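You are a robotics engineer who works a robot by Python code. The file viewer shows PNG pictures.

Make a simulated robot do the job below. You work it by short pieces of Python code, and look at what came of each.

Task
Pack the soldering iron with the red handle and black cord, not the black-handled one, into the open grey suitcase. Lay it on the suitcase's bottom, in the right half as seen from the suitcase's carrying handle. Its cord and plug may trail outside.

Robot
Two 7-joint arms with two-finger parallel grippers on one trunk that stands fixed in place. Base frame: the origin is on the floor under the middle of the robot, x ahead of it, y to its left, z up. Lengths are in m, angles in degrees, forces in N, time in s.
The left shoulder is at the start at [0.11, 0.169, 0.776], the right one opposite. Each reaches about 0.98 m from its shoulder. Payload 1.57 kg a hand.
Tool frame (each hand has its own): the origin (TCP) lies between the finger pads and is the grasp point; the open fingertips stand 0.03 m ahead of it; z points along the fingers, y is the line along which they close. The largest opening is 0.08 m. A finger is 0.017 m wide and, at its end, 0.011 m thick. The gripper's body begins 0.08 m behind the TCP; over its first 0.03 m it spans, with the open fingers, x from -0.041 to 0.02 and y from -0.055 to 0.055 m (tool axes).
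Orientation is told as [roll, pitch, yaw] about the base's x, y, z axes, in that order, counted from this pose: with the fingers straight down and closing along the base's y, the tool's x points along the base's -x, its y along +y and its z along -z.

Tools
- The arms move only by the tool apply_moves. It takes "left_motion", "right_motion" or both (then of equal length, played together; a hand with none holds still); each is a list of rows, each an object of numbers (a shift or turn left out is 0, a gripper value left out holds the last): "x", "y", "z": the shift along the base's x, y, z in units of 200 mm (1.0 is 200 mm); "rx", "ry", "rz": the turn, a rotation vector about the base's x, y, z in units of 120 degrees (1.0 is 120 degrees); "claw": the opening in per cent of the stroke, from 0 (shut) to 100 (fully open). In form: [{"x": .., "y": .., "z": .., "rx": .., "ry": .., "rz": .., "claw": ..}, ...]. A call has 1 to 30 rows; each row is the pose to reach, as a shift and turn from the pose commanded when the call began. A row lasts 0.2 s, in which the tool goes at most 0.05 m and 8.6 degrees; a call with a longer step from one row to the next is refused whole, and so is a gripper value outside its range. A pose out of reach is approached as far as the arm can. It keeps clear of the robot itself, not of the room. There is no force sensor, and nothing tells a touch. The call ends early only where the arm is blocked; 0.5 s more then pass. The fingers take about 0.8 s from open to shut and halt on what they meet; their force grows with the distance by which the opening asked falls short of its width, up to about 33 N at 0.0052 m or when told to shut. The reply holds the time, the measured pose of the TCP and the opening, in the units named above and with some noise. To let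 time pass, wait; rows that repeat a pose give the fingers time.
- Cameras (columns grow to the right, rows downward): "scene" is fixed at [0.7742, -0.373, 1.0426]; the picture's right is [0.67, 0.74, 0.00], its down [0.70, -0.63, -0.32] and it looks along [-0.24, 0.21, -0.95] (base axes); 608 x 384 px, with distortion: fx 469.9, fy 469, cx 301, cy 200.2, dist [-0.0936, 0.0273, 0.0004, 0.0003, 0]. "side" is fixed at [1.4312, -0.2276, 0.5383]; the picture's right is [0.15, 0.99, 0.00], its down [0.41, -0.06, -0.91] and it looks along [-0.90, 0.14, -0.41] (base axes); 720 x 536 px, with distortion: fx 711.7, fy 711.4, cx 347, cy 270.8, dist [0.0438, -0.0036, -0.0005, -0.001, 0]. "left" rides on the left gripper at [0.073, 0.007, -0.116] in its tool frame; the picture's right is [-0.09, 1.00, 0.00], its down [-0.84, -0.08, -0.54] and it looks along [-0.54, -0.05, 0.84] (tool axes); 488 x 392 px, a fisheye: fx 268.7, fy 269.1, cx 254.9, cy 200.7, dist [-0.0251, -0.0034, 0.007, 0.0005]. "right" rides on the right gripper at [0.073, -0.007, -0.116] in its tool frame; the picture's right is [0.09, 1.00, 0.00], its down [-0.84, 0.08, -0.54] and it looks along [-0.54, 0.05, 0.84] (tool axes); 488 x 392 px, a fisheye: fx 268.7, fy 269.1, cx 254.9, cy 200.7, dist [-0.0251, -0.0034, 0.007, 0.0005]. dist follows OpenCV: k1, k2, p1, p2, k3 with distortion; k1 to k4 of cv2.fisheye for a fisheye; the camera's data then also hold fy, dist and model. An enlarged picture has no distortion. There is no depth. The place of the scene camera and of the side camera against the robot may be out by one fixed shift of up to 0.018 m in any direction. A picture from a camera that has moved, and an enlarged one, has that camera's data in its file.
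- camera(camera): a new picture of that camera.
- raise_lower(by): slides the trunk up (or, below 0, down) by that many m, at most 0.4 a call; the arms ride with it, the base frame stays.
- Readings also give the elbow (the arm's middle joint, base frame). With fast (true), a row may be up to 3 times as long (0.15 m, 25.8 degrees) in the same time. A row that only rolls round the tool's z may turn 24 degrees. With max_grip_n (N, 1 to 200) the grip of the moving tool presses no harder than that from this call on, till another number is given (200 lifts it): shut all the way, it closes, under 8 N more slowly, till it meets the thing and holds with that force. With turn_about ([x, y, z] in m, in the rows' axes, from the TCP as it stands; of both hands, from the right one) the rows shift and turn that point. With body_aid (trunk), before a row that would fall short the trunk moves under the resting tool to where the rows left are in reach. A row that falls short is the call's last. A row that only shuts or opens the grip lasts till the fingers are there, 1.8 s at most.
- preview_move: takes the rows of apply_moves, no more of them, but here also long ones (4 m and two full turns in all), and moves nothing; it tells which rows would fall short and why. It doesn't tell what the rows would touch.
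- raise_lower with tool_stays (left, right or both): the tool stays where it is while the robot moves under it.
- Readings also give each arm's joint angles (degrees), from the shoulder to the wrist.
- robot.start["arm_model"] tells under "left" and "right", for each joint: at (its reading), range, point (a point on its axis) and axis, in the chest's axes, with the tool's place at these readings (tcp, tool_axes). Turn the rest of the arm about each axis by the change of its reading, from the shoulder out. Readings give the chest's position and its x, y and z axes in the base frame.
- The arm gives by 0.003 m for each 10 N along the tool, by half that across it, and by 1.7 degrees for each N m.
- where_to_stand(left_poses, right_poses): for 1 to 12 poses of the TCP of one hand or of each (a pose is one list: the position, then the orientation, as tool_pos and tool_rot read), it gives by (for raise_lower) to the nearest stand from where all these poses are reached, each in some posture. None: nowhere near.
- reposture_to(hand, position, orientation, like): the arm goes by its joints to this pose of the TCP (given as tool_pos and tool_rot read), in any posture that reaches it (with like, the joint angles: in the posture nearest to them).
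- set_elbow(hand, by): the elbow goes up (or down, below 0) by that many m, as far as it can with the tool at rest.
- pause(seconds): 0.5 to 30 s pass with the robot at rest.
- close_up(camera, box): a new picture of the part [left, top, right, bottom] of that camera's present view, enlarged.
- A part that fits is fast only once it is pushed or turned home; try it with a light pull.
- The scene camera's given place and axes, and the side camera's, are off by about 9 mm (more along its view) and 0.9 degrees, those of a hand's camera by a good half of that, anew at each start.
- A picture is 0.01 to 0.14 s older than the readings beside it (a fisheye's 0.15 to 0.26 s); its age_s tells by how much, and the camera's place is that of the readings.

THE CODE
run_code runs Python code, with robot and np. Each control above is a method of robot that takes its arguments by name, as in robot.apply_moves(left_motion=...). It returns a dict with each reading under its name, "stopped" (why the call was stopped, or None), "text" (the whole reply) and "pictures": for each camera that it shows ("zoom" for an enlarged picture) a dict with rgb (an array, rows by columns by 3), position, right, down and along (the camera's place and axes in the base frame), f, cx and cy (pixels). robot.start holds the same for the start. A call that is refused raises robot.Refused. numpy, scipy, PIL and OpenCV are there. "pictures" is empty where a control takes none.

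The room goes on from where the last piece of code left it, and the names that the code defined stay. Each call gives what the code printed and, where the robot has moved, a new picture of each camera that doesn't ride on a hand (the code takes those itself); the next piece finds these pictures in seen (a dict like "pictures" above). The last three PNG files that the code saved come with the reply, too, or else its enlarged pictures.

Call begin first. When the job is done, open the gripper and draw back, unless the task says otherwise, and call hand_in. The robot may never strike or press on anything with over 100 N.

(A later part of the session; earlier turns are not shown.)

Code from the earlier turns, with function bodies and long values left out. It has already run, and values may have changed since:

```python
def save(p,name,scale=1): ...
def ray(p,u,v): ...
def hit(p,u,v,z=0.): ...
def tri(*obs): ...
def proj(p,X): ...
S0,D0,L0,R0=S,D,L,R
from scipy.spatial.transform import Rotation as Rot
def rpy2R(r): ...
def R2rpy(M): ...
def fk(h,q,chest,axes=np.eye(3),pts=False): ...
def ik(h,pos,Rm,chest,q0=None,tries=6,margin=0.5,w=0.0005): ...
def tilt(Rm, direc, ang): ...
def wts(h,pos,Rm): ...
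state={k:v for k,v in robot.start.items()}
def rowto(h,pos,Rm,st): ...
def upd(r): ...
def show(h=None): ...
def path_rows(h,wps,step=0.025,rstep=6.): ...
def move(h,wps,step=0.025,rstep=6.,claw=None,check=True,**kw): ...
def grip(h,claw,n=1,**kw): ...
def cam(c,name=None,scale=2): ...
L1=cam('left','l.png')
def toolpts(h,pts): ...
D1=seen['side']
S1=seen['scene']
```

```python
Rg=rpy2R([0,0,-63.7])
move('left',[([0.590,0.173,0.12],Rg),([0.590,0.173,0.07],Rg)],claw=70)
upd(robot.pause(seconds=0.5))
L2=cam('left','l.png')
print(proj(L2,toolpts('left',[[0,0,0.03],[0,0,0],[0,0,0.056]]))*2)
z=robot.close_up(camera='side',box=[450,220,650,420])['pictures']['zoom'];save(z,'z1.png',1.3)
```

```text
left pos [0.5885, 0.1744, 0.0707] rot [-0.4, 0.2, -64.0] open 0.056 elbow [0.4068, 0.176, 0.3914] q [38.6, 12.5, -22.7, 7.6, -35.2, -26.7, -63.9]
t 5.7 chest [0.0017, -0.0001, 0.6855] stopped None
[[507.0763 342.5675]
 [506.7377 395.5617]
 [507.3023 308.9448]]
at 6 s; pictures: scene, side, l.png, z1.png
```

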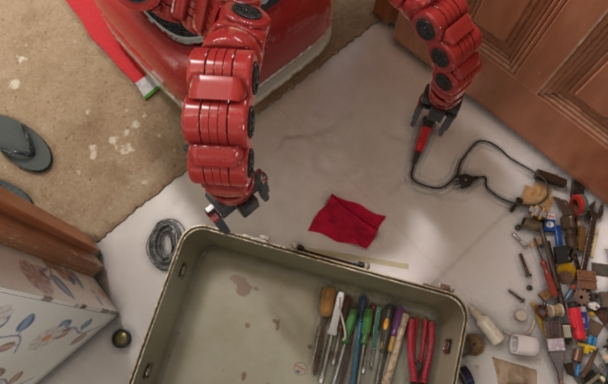

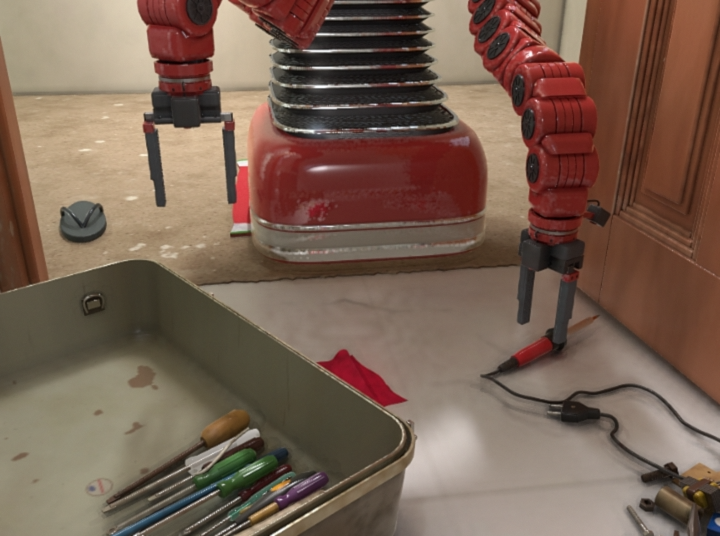

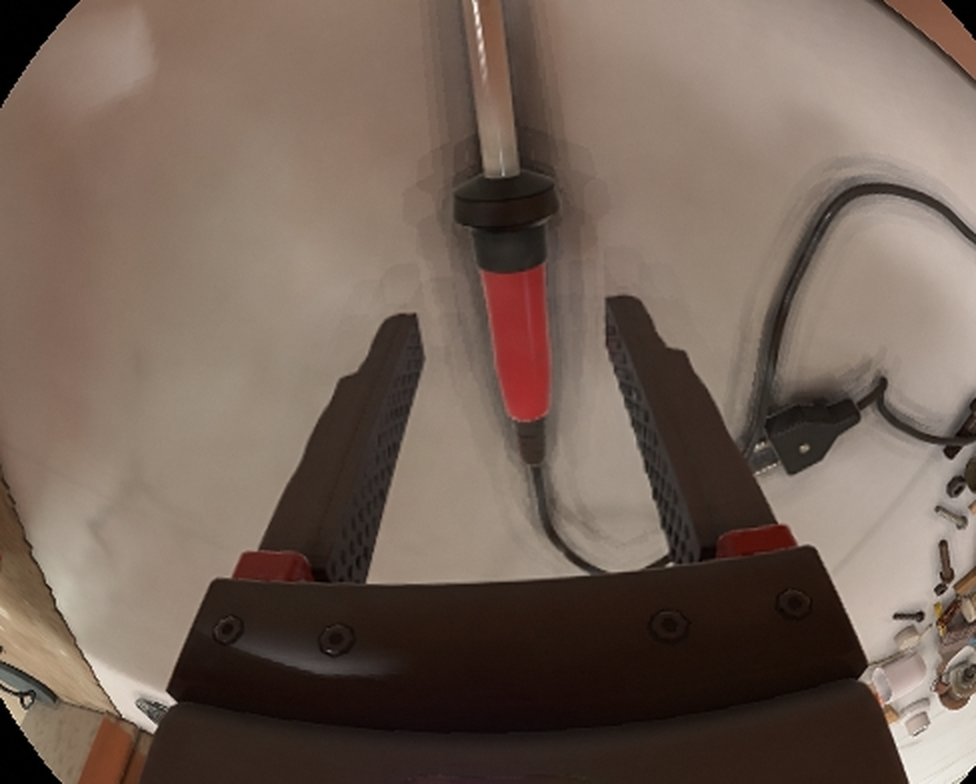

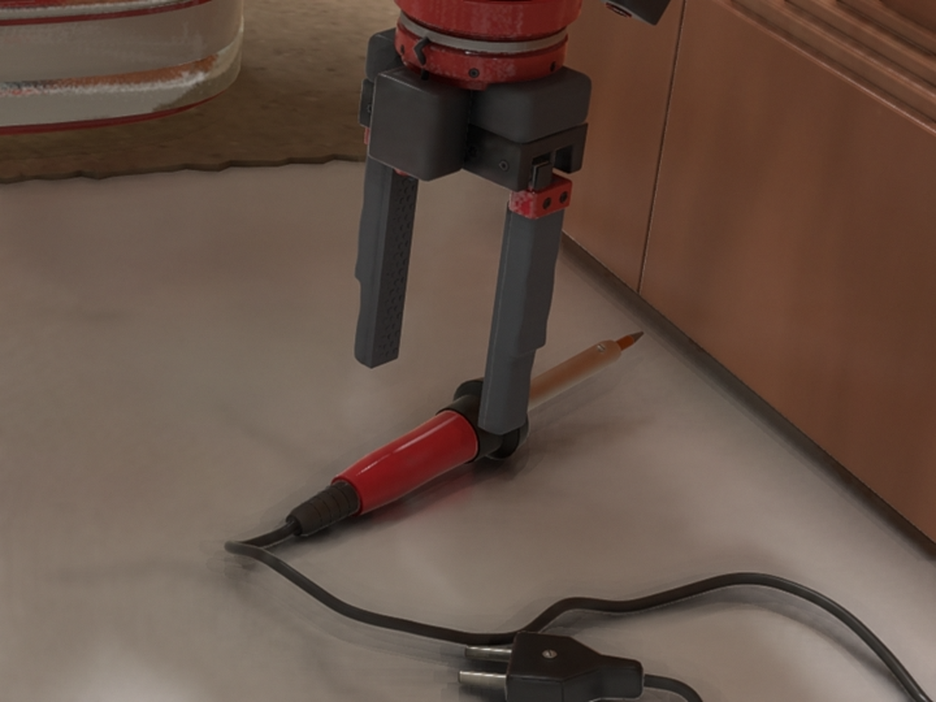

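```python
move('left',[([0.590,0.1745,0.0345],Rg)],step=0.01)
upd(robot.pause(seconds=0.5));show('left')
z=robot.close_up(camera='side',box=[470,270,620,420])['pictures']['zoom'];save(z,'z1.png',1.3)
L3=cam('left','l.png')
```

```text
left pos [0.5912, 0.175, 0.0353] rot [0.0, -0.2, -63.5] open 0.056 elbow [0.4284, 0.1949, 0.3979] q [31.8, 16.4, -17.3, 2.0, -24.1, -21.5, -57.1]
t 7.5 chest [0.0017, -0.0, 0.6855] stopped None
left pos [0.5911, 0.1751, 0.0351] rot [0.0, -0.2, -63.5] open 0.056 elbow [0.4284, 0.1949, 0.3979] q [31.8, 16.4, -17.3, 2.0, -24.1, -21.5, -57.1]
t 8.0 chest [0.0017, -0.0, 0.6855] stopped None
at 8 s; pictures: scene, side, z1.png, l.png
```

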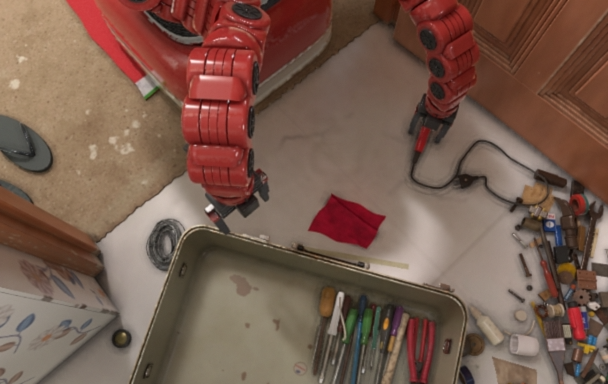

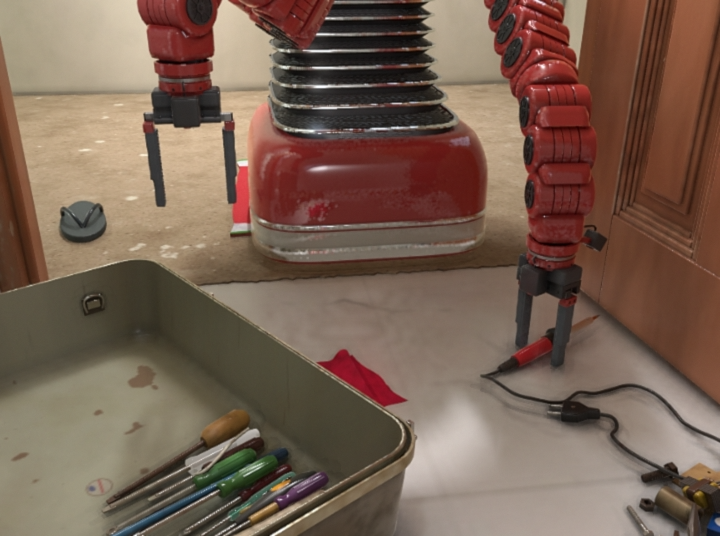

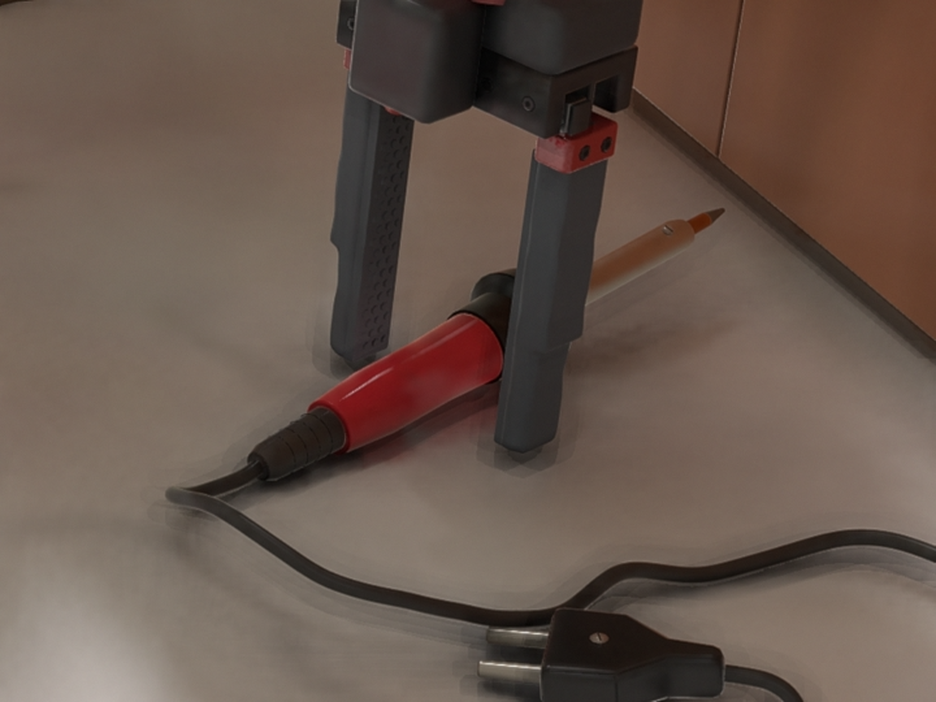

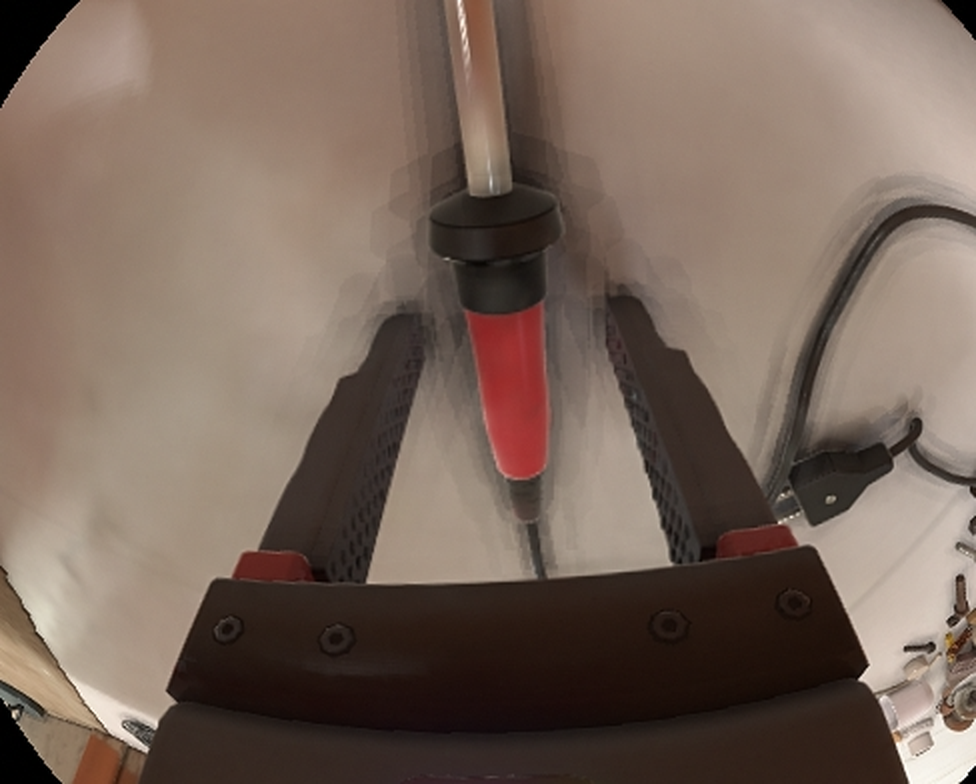

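```python
upd(robot.apply_moves(left_motion=[{'claw':55},{'claw':42},{'claw':32},{'claw':22},{'claw':10},{'claw':0},{'claw':0}]));show('left')
move('left',[([0.590,0.172,0.10],Rg)],step=0.012)
z=robot.close_up(camera='side',box=[450,220,720,490])['pictures']['zoom'];save(z,'z1.png',1.3)
L4=cam('left','l.png')
```

```text
left pos [0.5899, 0.1754, 0.0348] rot [0.3, -0.3, -63.4] open 0.0204 elbow [0.4269, 0.1951, 0.3902] q [33.2, 16.0, -18.0, 2.3, -25.4, -21.6, -57.1]
t 11.3 chest [0.0016, -0.0001, 0.6856] stopped None
left pos [0.5887, 0.1704, 0.1014] rot [0.2, -0.1, -63.9] open 0.0204 elbow [0.4018, 0.174, 0.4145] q [50.9, 11.4, -30.0, 6.4, -46.4, -27.4, -62.8]
t 13.1 chest [0.0017, -0.0001, 0.6854] stopped None
at 13 s; pictures: scene, side, z1.png, l.png
```

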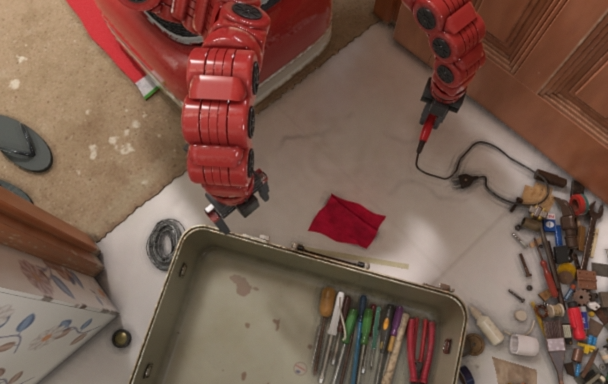

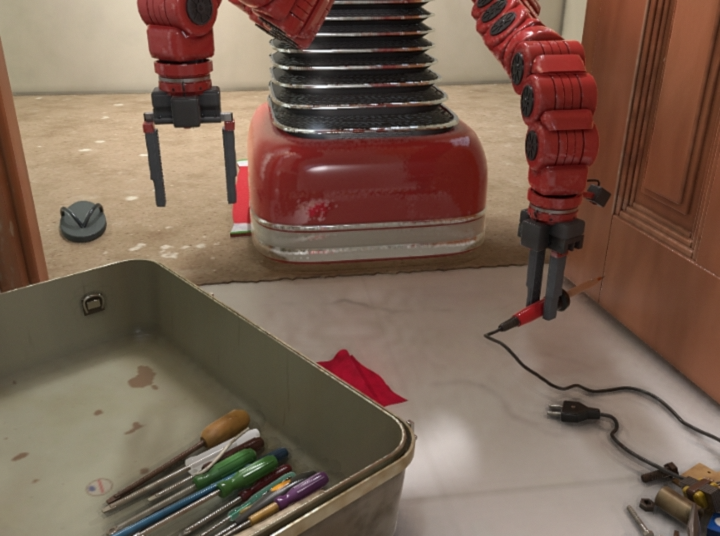

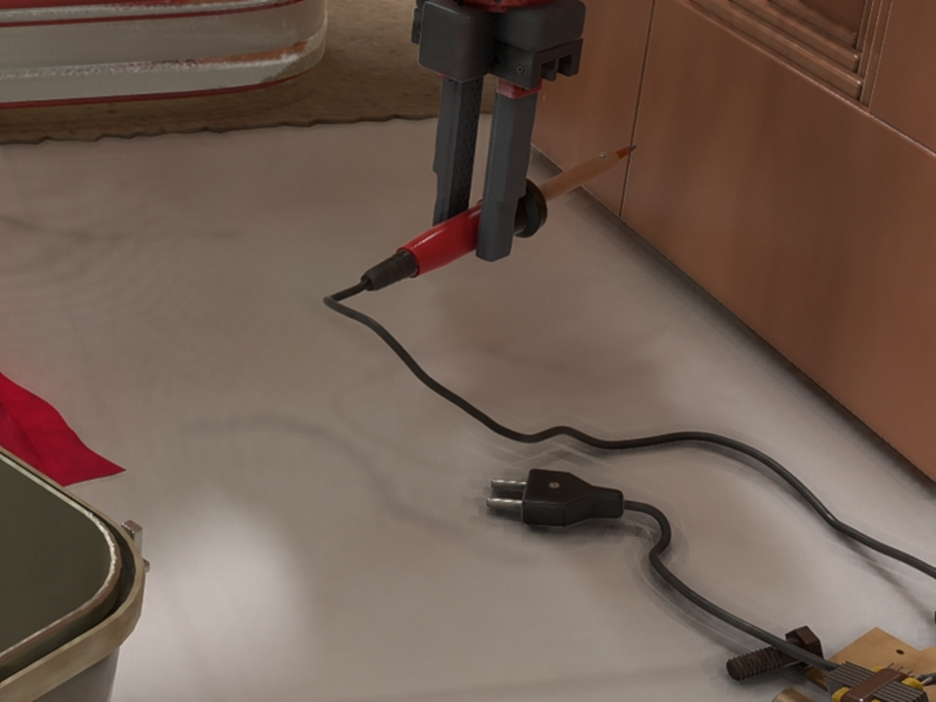

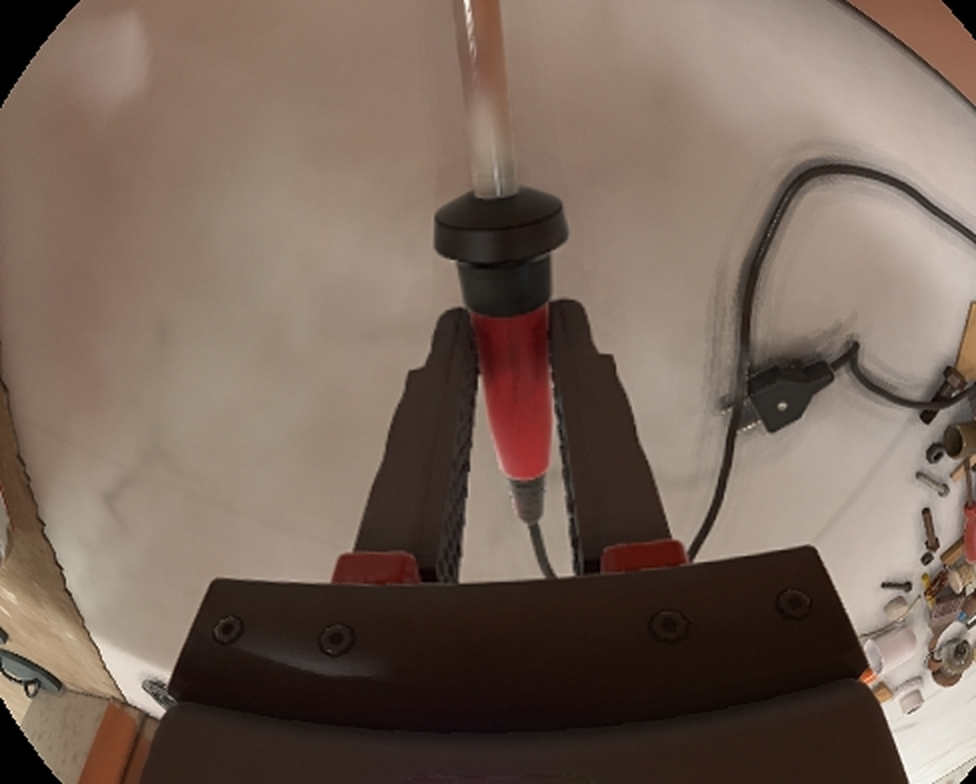

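```python
move('left',[([0.62,0.165,0.17],rpy2R([0,0,-50])),([0.67,0.17,0.26],rpy2R([0,0,-30]))],step=0.015,rstep=4)
z=robot.close_up(camera='scene',box=[440,110,608,250])['pictures']['zoom'];save(z,'z1.png',1.6)
```

```text
left pos [0.6714, 0.1711, 0.2578] rot [-0.1, 0.3, -30.1] open 0.0204 elbow [0.477, 0.2005, 0.5285] q [37.3, 22.7, -25.3, 6.0, -17.0, -33.1, -21.7]
t 16.4 chest [0.0017, 0.0003, 0.6832] stopped None
at 16 s; pictures: scene, side, z1.png
```

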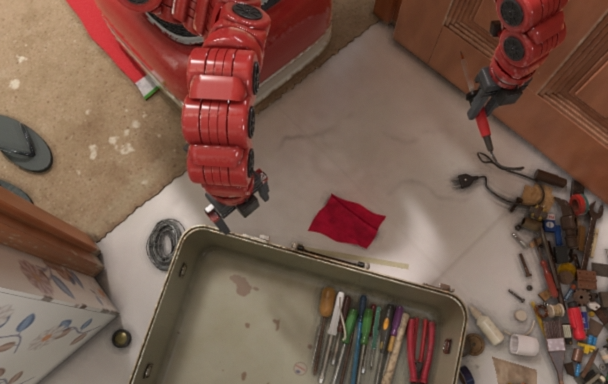

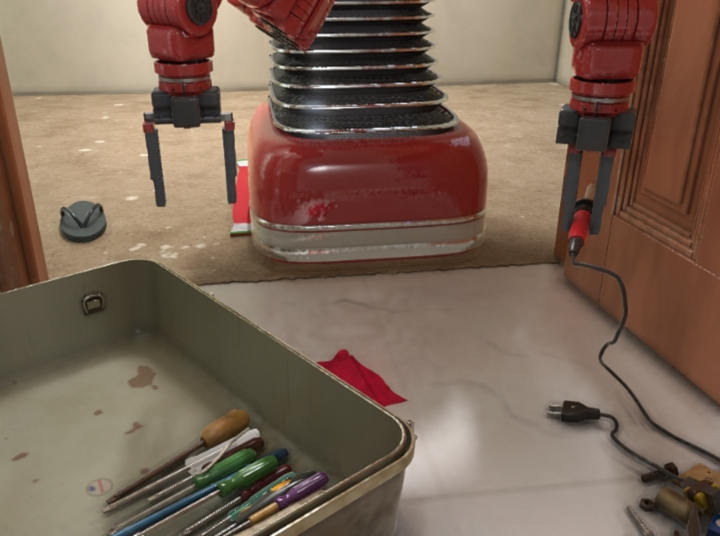

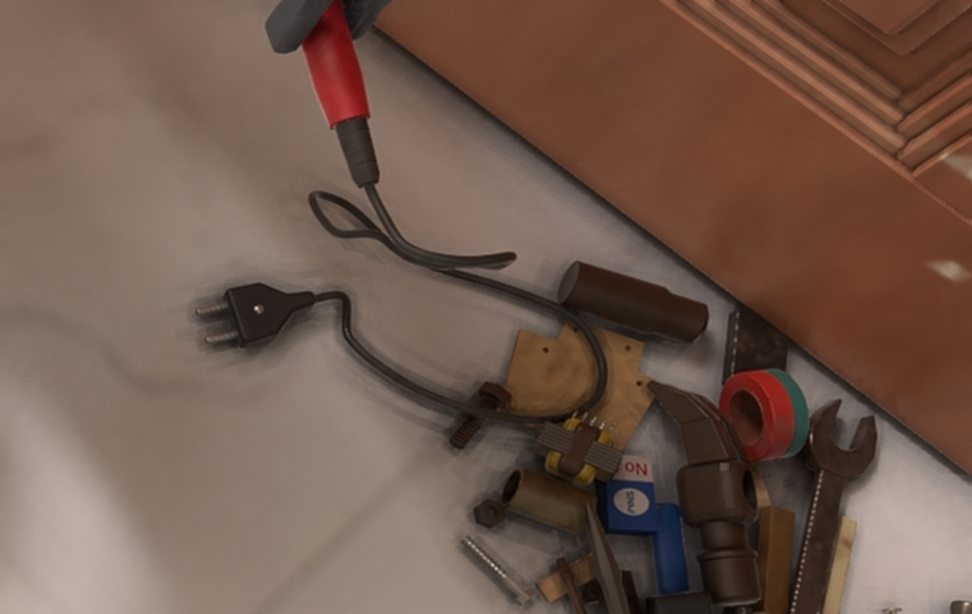

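```python
upd(robot.raise_lower(by=0.16));show()
z=robot.close_up(camera='scene',box=[440,110,608,250])['pictures']['zoom'];save(z,'z1.png',1.6)
z=robot.close_up(camera='side',box=[520,330,720,536])['pictures']['zoom'];save(z,'z2.png',1.3)
L5=cam('left','l.png')
```

```text
left pos [0.6724, 0.17, 0.4164] rot [-0.1, 0.3, -30.1] open 0.0204 elbow [0.4783, 0.2006, 0.6867] q [37.1, 22.8, -25.1, 5.7, -16.6, -32.9, -21.5]
right pos [0.5234, -0.3, 0.4263] rot [-0.1, 0.1, 0.1] open 0.0796 elbow [0.3918, -0.1584, 0.6456] q [41.3, 8.9, -35.8, 23.8, -74.1, -39.4, -46.7]
t 19.0 chest [0.003, -0.0009, 0.8435] stopped None
at 20 s; pictures: scene, side, z1.png, z2.png, l.png
```

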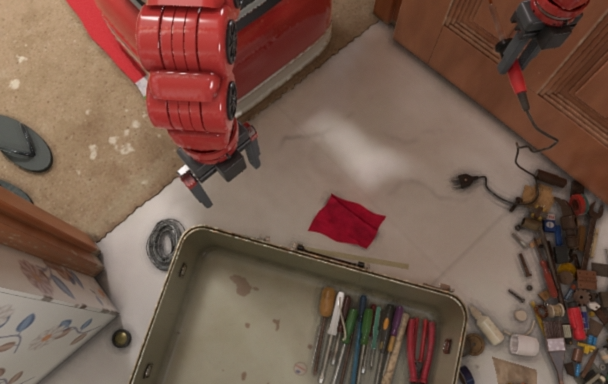

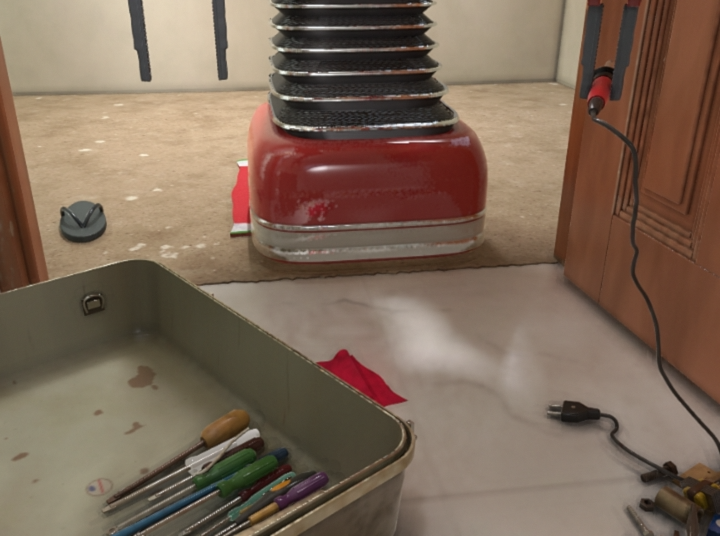

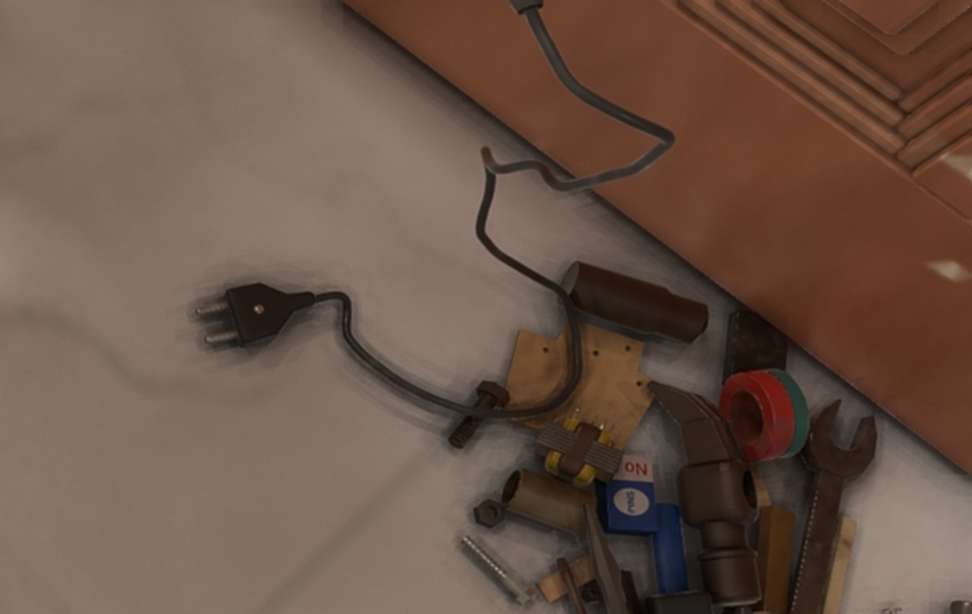

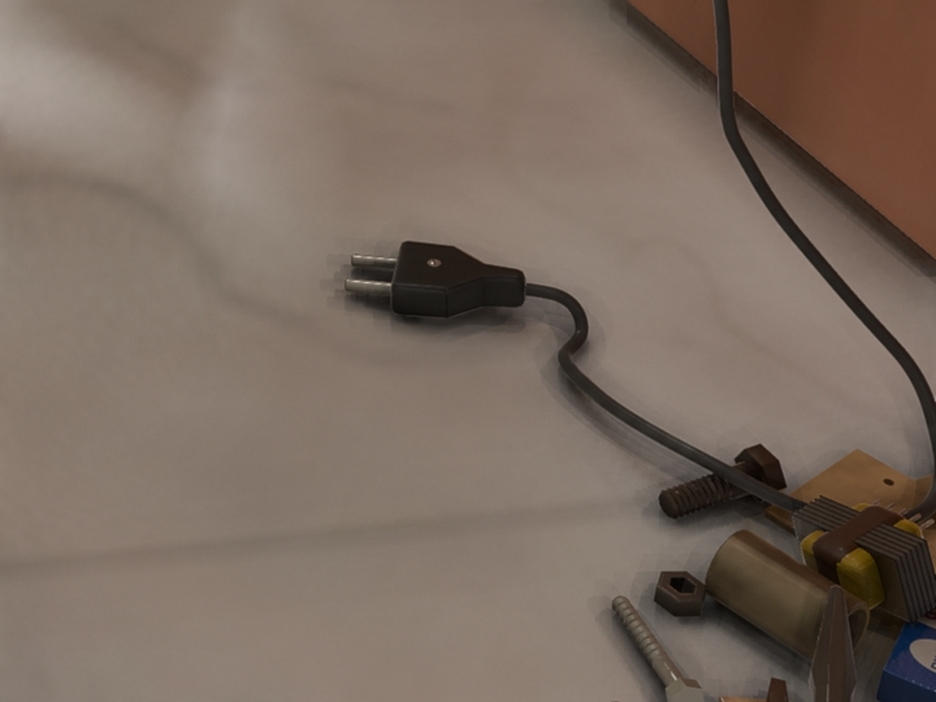

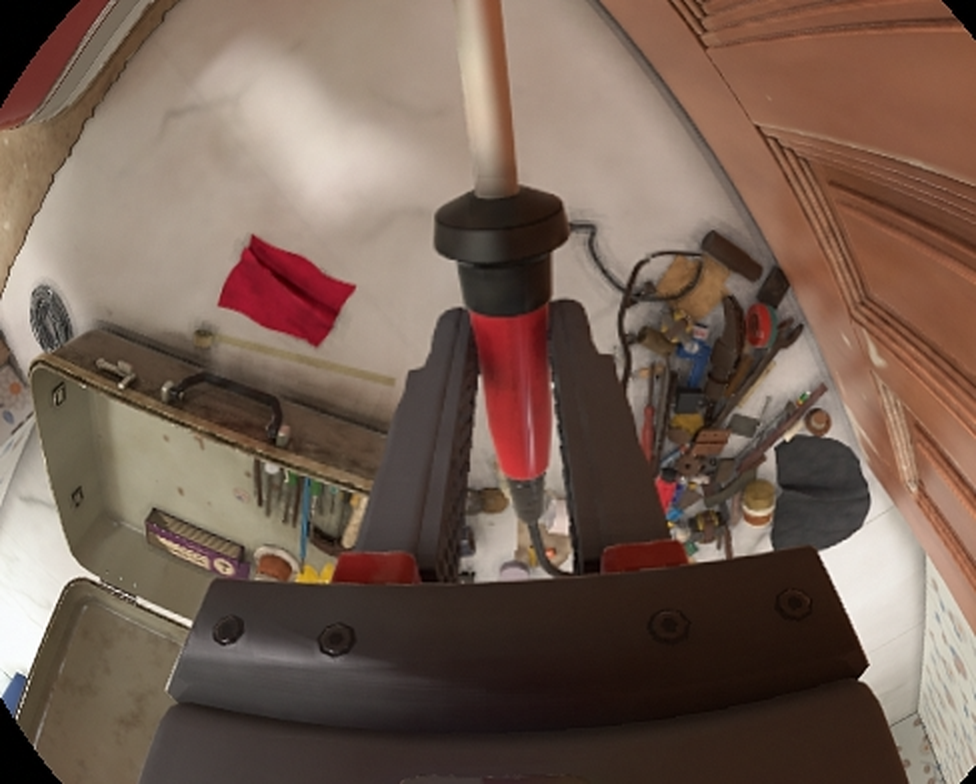

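```python
upd(robot.raise_lower(by=0.13));show()
z=robot.close_up(camera='scene',box=[440,110,608,250])['pictures']['zoom'];save(z,'z1.png',1.6)
z=robot.close_up(camera='side',box=[520,330,720,536])['pictures']['zoom'];save(z,'z2.png',1.3)
```

```text
left pos [0.6729, 0.1711, 0.5459] rot [-0.1, 0.3, -30.1] open 0.0204 elbow [0.4766, 0.202, 0.8217] q [37.2, 22.7, -25.2, 5.8, -17.0, -32.9, -21.6]
right pos [0.5235, -0.2985, 0.5561] rot [-0.1, 0.1, 0.1] open 0.0796 elbow [0.3908, -0.1584, 0.7806] q [41.1, 8.9, -35.6, 23.8, -73.7, -39.4, -46.6]
t 22.9 chest [0.0028, 0.0002, 0.9758] stopped None
at 23 s; pictures: scene, side, z1.png, z2.png
```

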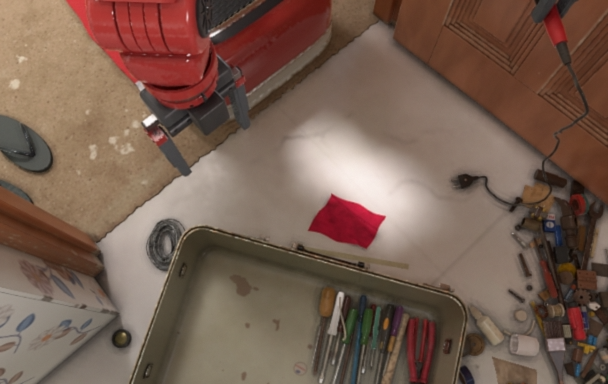

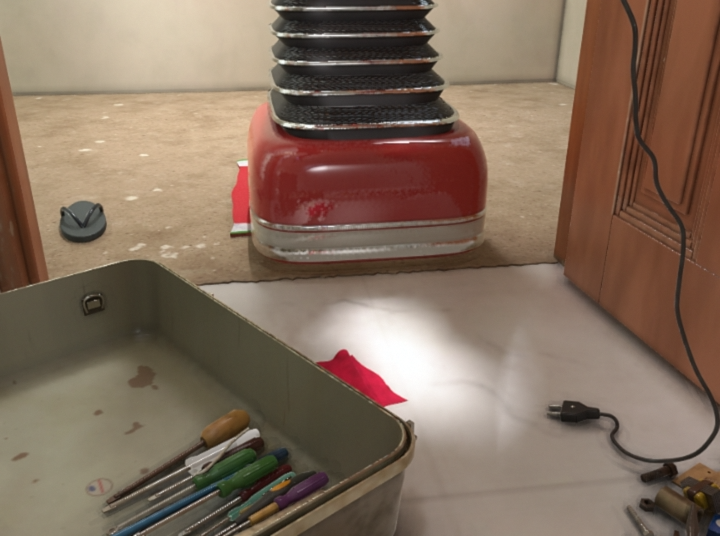

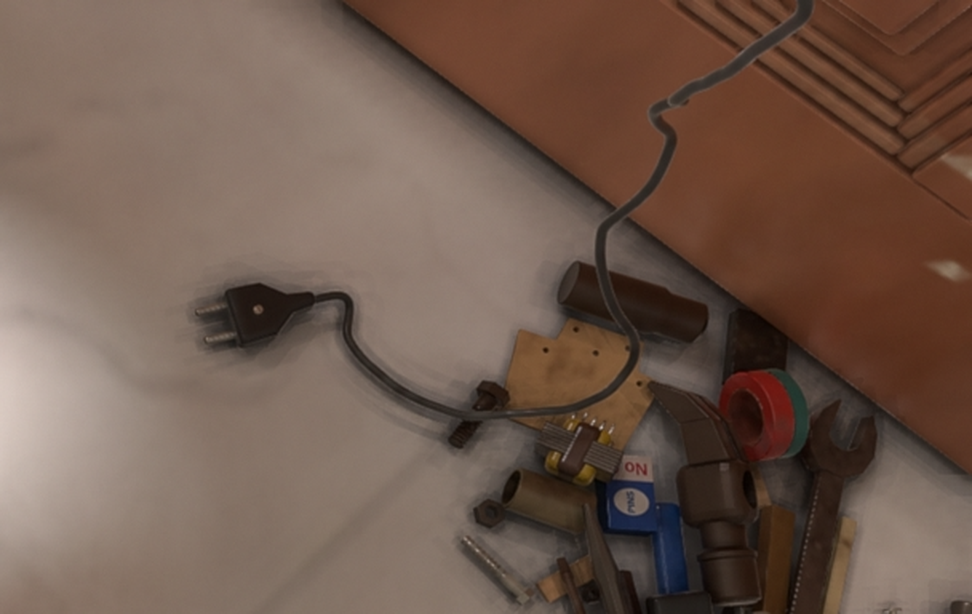

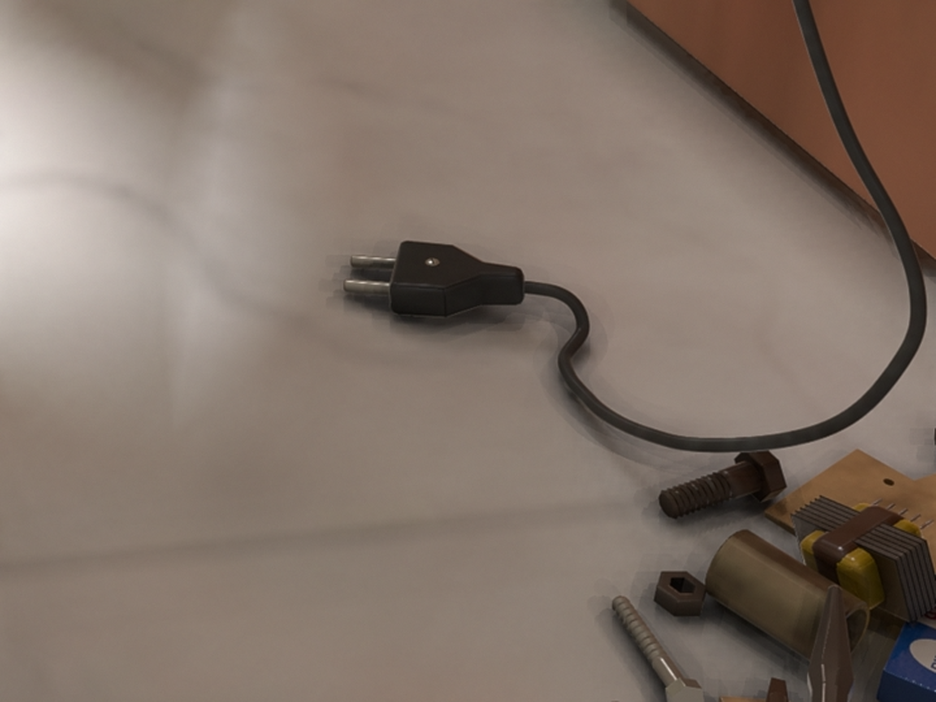

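```python
upd(robot.raise_lower(by=0.13));show('left')
move('left',[([0.58,0.15,0.69],rpy2R([0,0,-10]))],step=0.012,rstep=3)
upd(robot.pause(seconds=1))
print('base',hit(D0,365,262,0.0),hit(D0,365,262,0.02),'sheet edge',hit(D0,365,274,0))
```

```text
left pos [0.6723, 0.1714, 0.6772] rot [-0.2, 0.1, -30.1] open 0.0204 elbow [0.4756, 0.202, 0.9504] q [37.8, 22.6, -25.5, 5.9, -17.1, -32.9, -21.8]
t 25.6 chest [0.0036, 0.0001, 1.1063] stopped None
left pos [0.5786, 0.1503, 0.6911] rot [-0.1, 0.0, -10.1] open 0.0204 elbow [0.391, 0.0893, 0.9136] q [31.5, 10.5, -36.8, 19.4, -66.7, -39.1, -28.0]
t 27.7 chest [0.0026, 0.0011, 1.102] stopped None
base [ 0.2143 -0.0068  0.    ] [ 0.2595 -0.015   0.02  ] sheet edge [ 0.2683 -0.0163  0.    ]
at 29 s; pictures: scene, side
```

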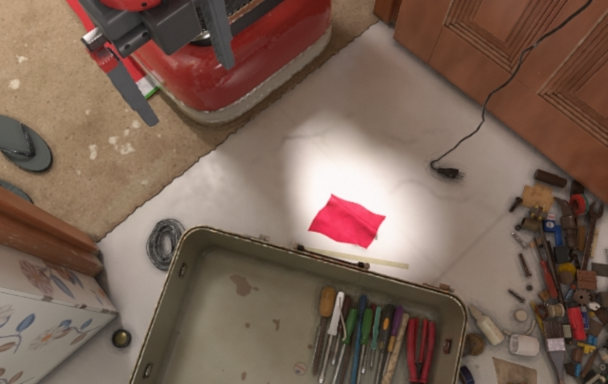

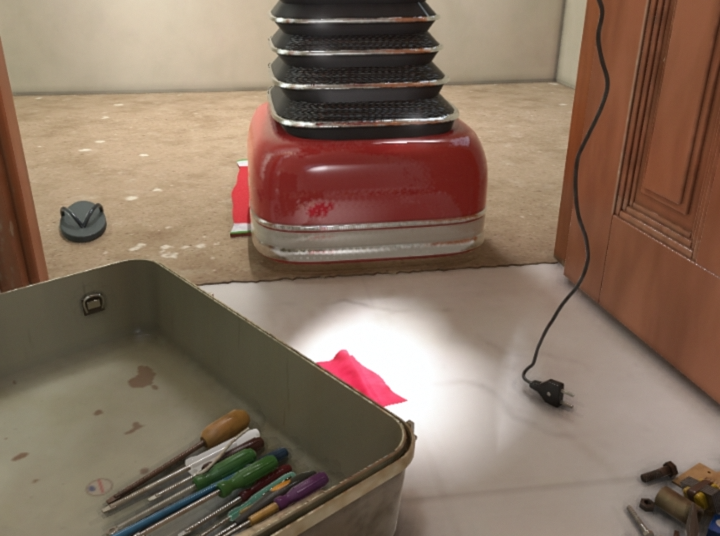

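```python
for p in [[0.44,0.0,0.035],[0.47,0.03,0.035]]:
    print(p,wts('left',p,rpy2R([0,0,40])),wts('right',p,rpy2R([0,0,40])))
upd(robot.raise_lower(by=-0.10))
move('left',[([0.55,0.12,0.50],rpy2R([0,0,10]))],step=0.012,rstep=3)
upd(robot.raise_lower(by=-0.12));show()
```

```text
[0.44, 0.0, 0.035] by: -0.4 by: -0.4
[0.47, 0.03, 0.035] by: -0.4 by: -0.4
left pos [0.5499, 0.1202, 0.4999] rot [-0.2, -0.1, 9.7] open 0.0204 elbow [0.359, 0.0876, 0.7815] q [29.3, 6.1, -28.6, 17.0, -53.0, -31.8, -0.9]
t 35.7 chest [0.0029, 0.0004, 1.0671] stopped None
left pos [0.5489, 0.1213, 0.3793] rot [-0.2, 0.0, 9.7] open 0.0204 elbow [0.3585, 0.0878, 0.6611] q [28.5, 6.3, -28.0, 17.0, -51.7, -31.9, -0.4]
right pos [0.5251, -0.2989, 0.5141] rot [0.0, 0.1, 0.1] open 0.0796 elbow [0.3891, -0.1646, 0.7319] q [38.7, 8.7, -32.3, 24.2, -67.7, -39.6, -45.7]
t 37.9 chest [0.0022, -0.0008, 0.9491] stopped None
at 38 s; pictures: scene, side
```

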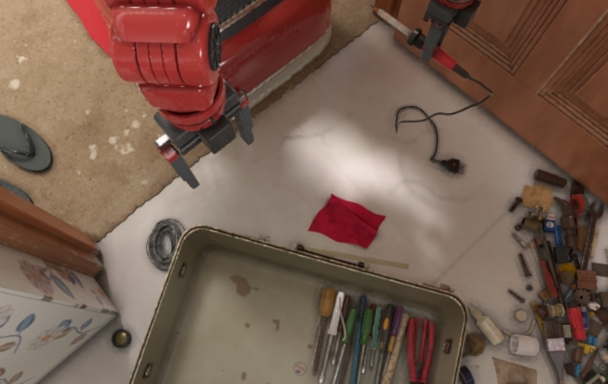

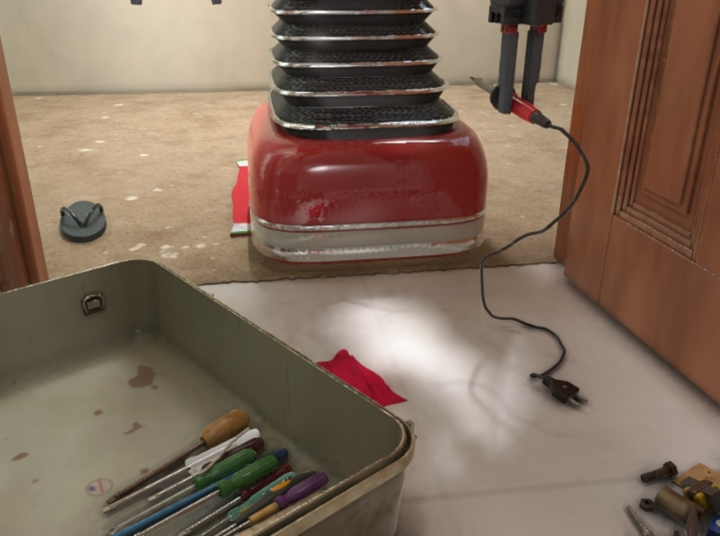

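```python
move('left',[([0.47,0.03,0.38],rpy2R([0,0,35]))],step=0.012,rstep=3)
upd(robot.raise_lower(by=-0.24));show()
L6=cam('left','l.png')
```

```text
left pos [0.4703, 0.029, 0.3794] rot [0.4, 0.1, 35.3] open 0.0204 elbow [0.2758, 0.0061, 0.6578] q [6.9, 2.5, -30.5, 22.3, -61.2, -32.4, 28.9]
t 40.7 chest [0.0024, -0.0005, 0.9467] stopped None
left pos [0.4708, 0.0282, 0.1855] rot [0.3, 0.1, 35.3] open 0.0204 elbow [0.2755, 0.0054, 0.4626] q [6.4, 2.6, -29.8, 22.3, -59.8, -32.5, 29.3]
right pos [0.5241, -0.2996, 0.3187] rot [0.0, 0.1, 0.1] open 0.0796 elbow [0.3895, -0.1631, 0.5356] q [38.6, 8.7, -32.3, 24.2, -67.7, -39.6, -45.7]
t 43.8 chest [0.0016, -0.0008, 0.753] stopped None
at 44 s; pictures: scene, side, l.png
```

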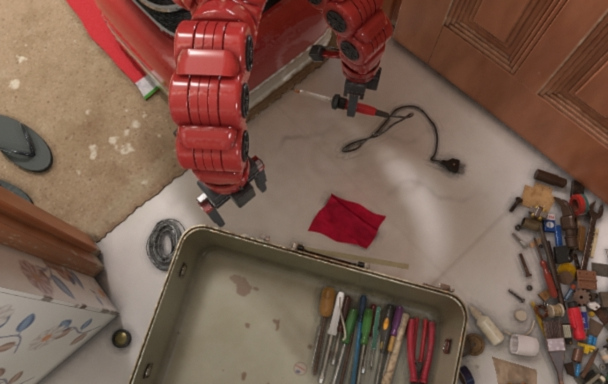

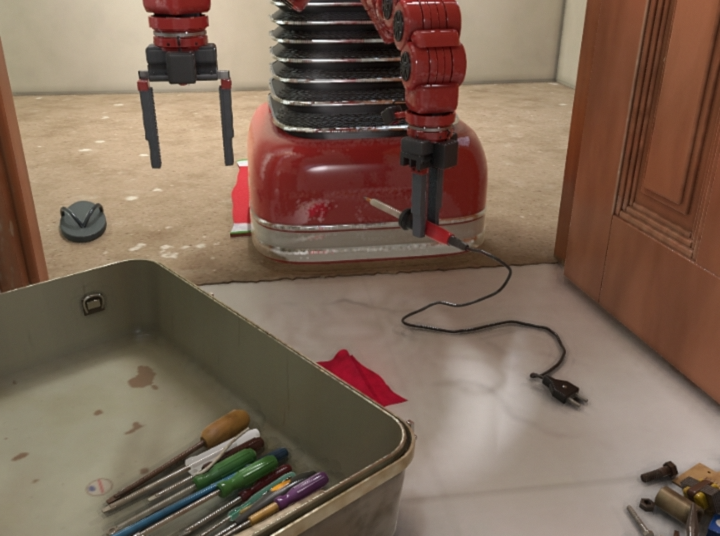

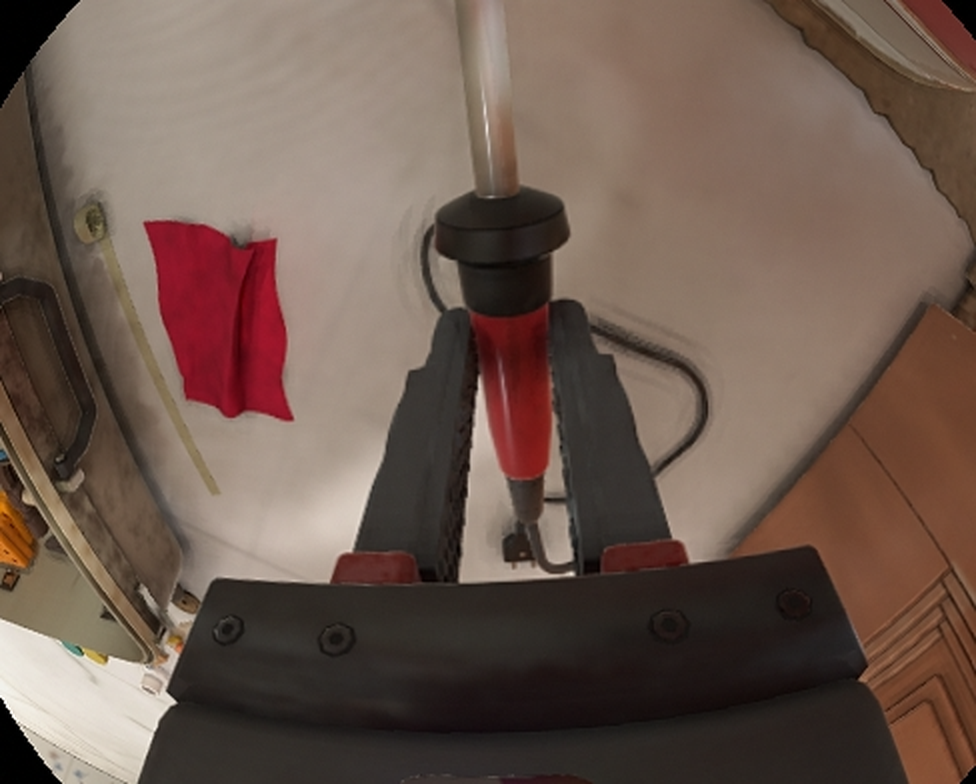

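```python
show();print(state['trunk travel left (down, up)'])
for u,v in [(245,606),(255,680),(295,787),(0,720),(304,846)]: print(hit(S0,u/2.5,v/2.5,0))
move('right',[([0.56,-0.36,0.30],rpy2R([0,0,0]))],step=0.015)
upd(robot.pause(seconds=0.5))
R1=cam('right','r.png')
```

```text
left pos [0.4708, 0.0282, 0.1855] rot [0.3, 0.1, 35.3] open 0.0204 elbow [0.2755, 0.0054, 0.4626] q [6.4, 2.6, -29.8, 22.3, -59.8, -32.5, 29.3]
right pos [0.5241, -0.2996, 0.3187] rot [0.0, 0.1, 0.1] open 0.0796 elbow [0.3895, -0.1631, 0.5356] q [38.6, 8.7, -32.3, 24.2, -67.7, -39.6, -45.7]
t 43.8 chest [0.0016, -0.0008, 0.753] stopped None
[-0.151, 0.739]
[ 0.2758 -0.5557  0.    ]
[ 0.3392 -0.5882  0.    ]
[ 0.4418 -0.616   0.    ]
[ 0.2101 -0.7912  0.    ]
[ 0.4882 -0.6398  0.    ]
right pos [0.5584, -0.3582, 0.2986] rot [0.0, 0.1, 0.1] open 0.0796 elbow [0.4008, -0.2438, 0.5298] q [53.7, 11.5, -29.6, 18.1, -50.9, -38.1, -37.1]
t 46.0 chest [0.0016, -0.001, 0.753] stopped None
at 47 s; pictures: scene, side, r.png
```

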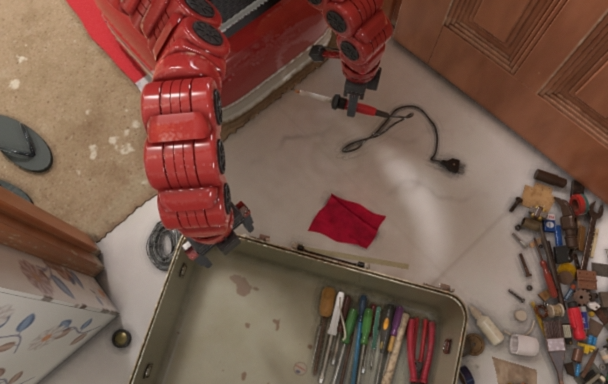

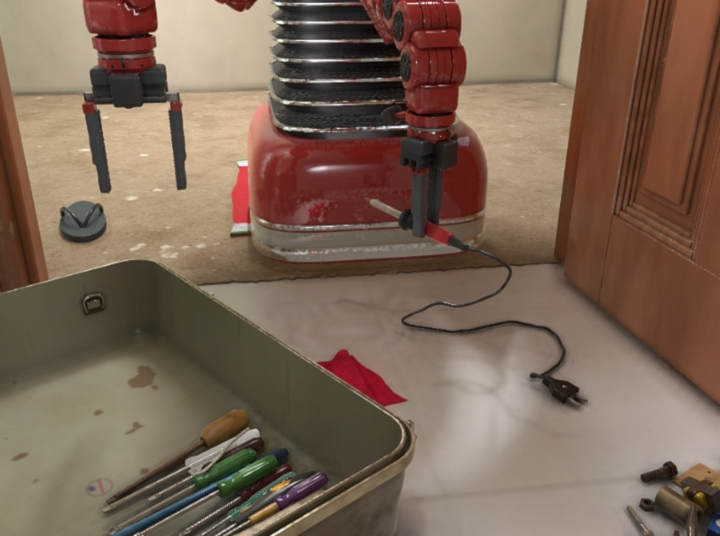

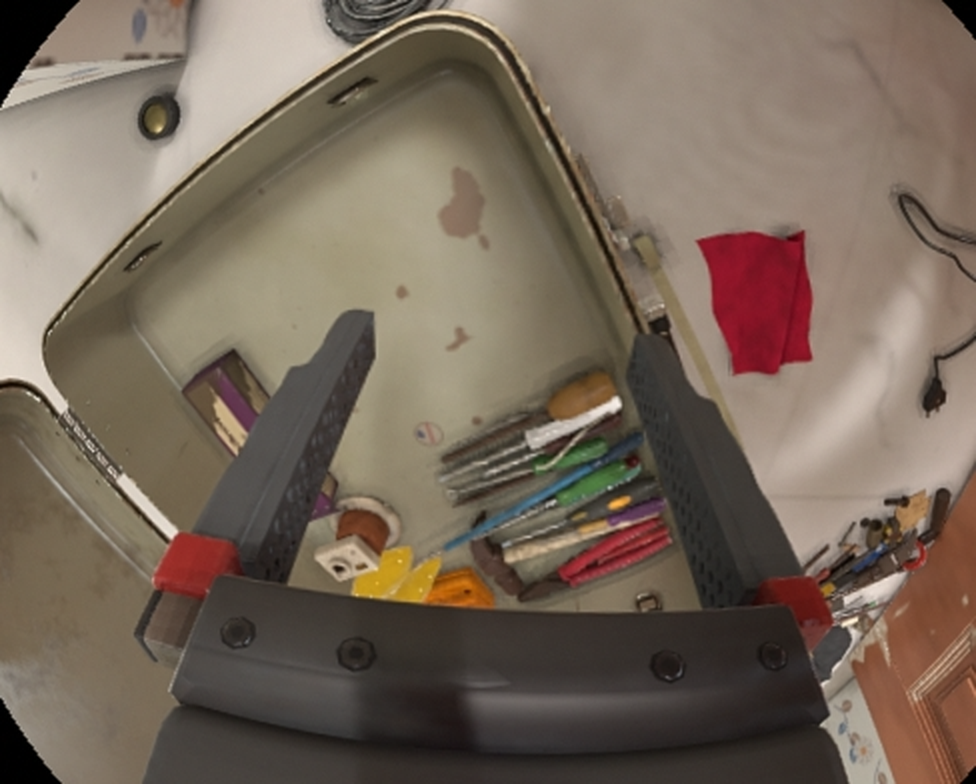

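```python
print('stain',tri((R0,378/2,253/2),(R1,461/2,205/2)),'sticker',tri((R0,363/2,476/2),(R1,428/2,434/2)),'spot',tri((R0,385/2,385/2),(R1,457/2,339/2)))
print('latch',tri((R0,245/2,153/2),(R1,352/2,92/2)),tri((R0,77/2,314/2),(R1,143/2,256/2)))
print('cloth',tri((R0,755/2,267/2),(R1,805/2,231/2)))
Rp=rpy2R([0,0,42])
move('left',[([0.44,-0.04,0.15],Rp),([0.44,-0.04,0.07],Rp)],step=0.012,rstep=3)
L7=cam('left','l.png')
z=robot.close_up(camera='side',box=[270,200,600,420])['pictures']['zoom'];save(z,'z2.png',1.5)
```

```text
stain (array([ 0.5755, -0.395 , -0.0087]), [0.0006, 0.0006]) sticker (array([ 0.7949, -0.4154, -0.0005]), [0.0003, 0.0003]) spot (array([ 0.6981, -0.3921, -0.0146]), [0.0001, 0.0001])
latch (array([ 0.4847, -0.4645,  0.0709]), [0.0007, 0.0007]) (array([ 0.5959, -0.6406,  0.0748]), [0.0008, 0.0008])
cloth (array([ 0.5497, -0.1016,  0.0044]), [0.0003, 0.0003])
left pos [0.4388, -0.0389, 0.0694] rot [-0.1, -0.1, 41.8] open 0.0204 elbow [0.266, 0.0148, 0.408] q [12.0, 3.3, -24.7, 12.7, -51.0, -24.6, 59.7]
t 50.1 chest [0.0015, -0.0006, 0.7509] stopped None
at 50 s; pictures: scene, side, l.png, z2.png
```

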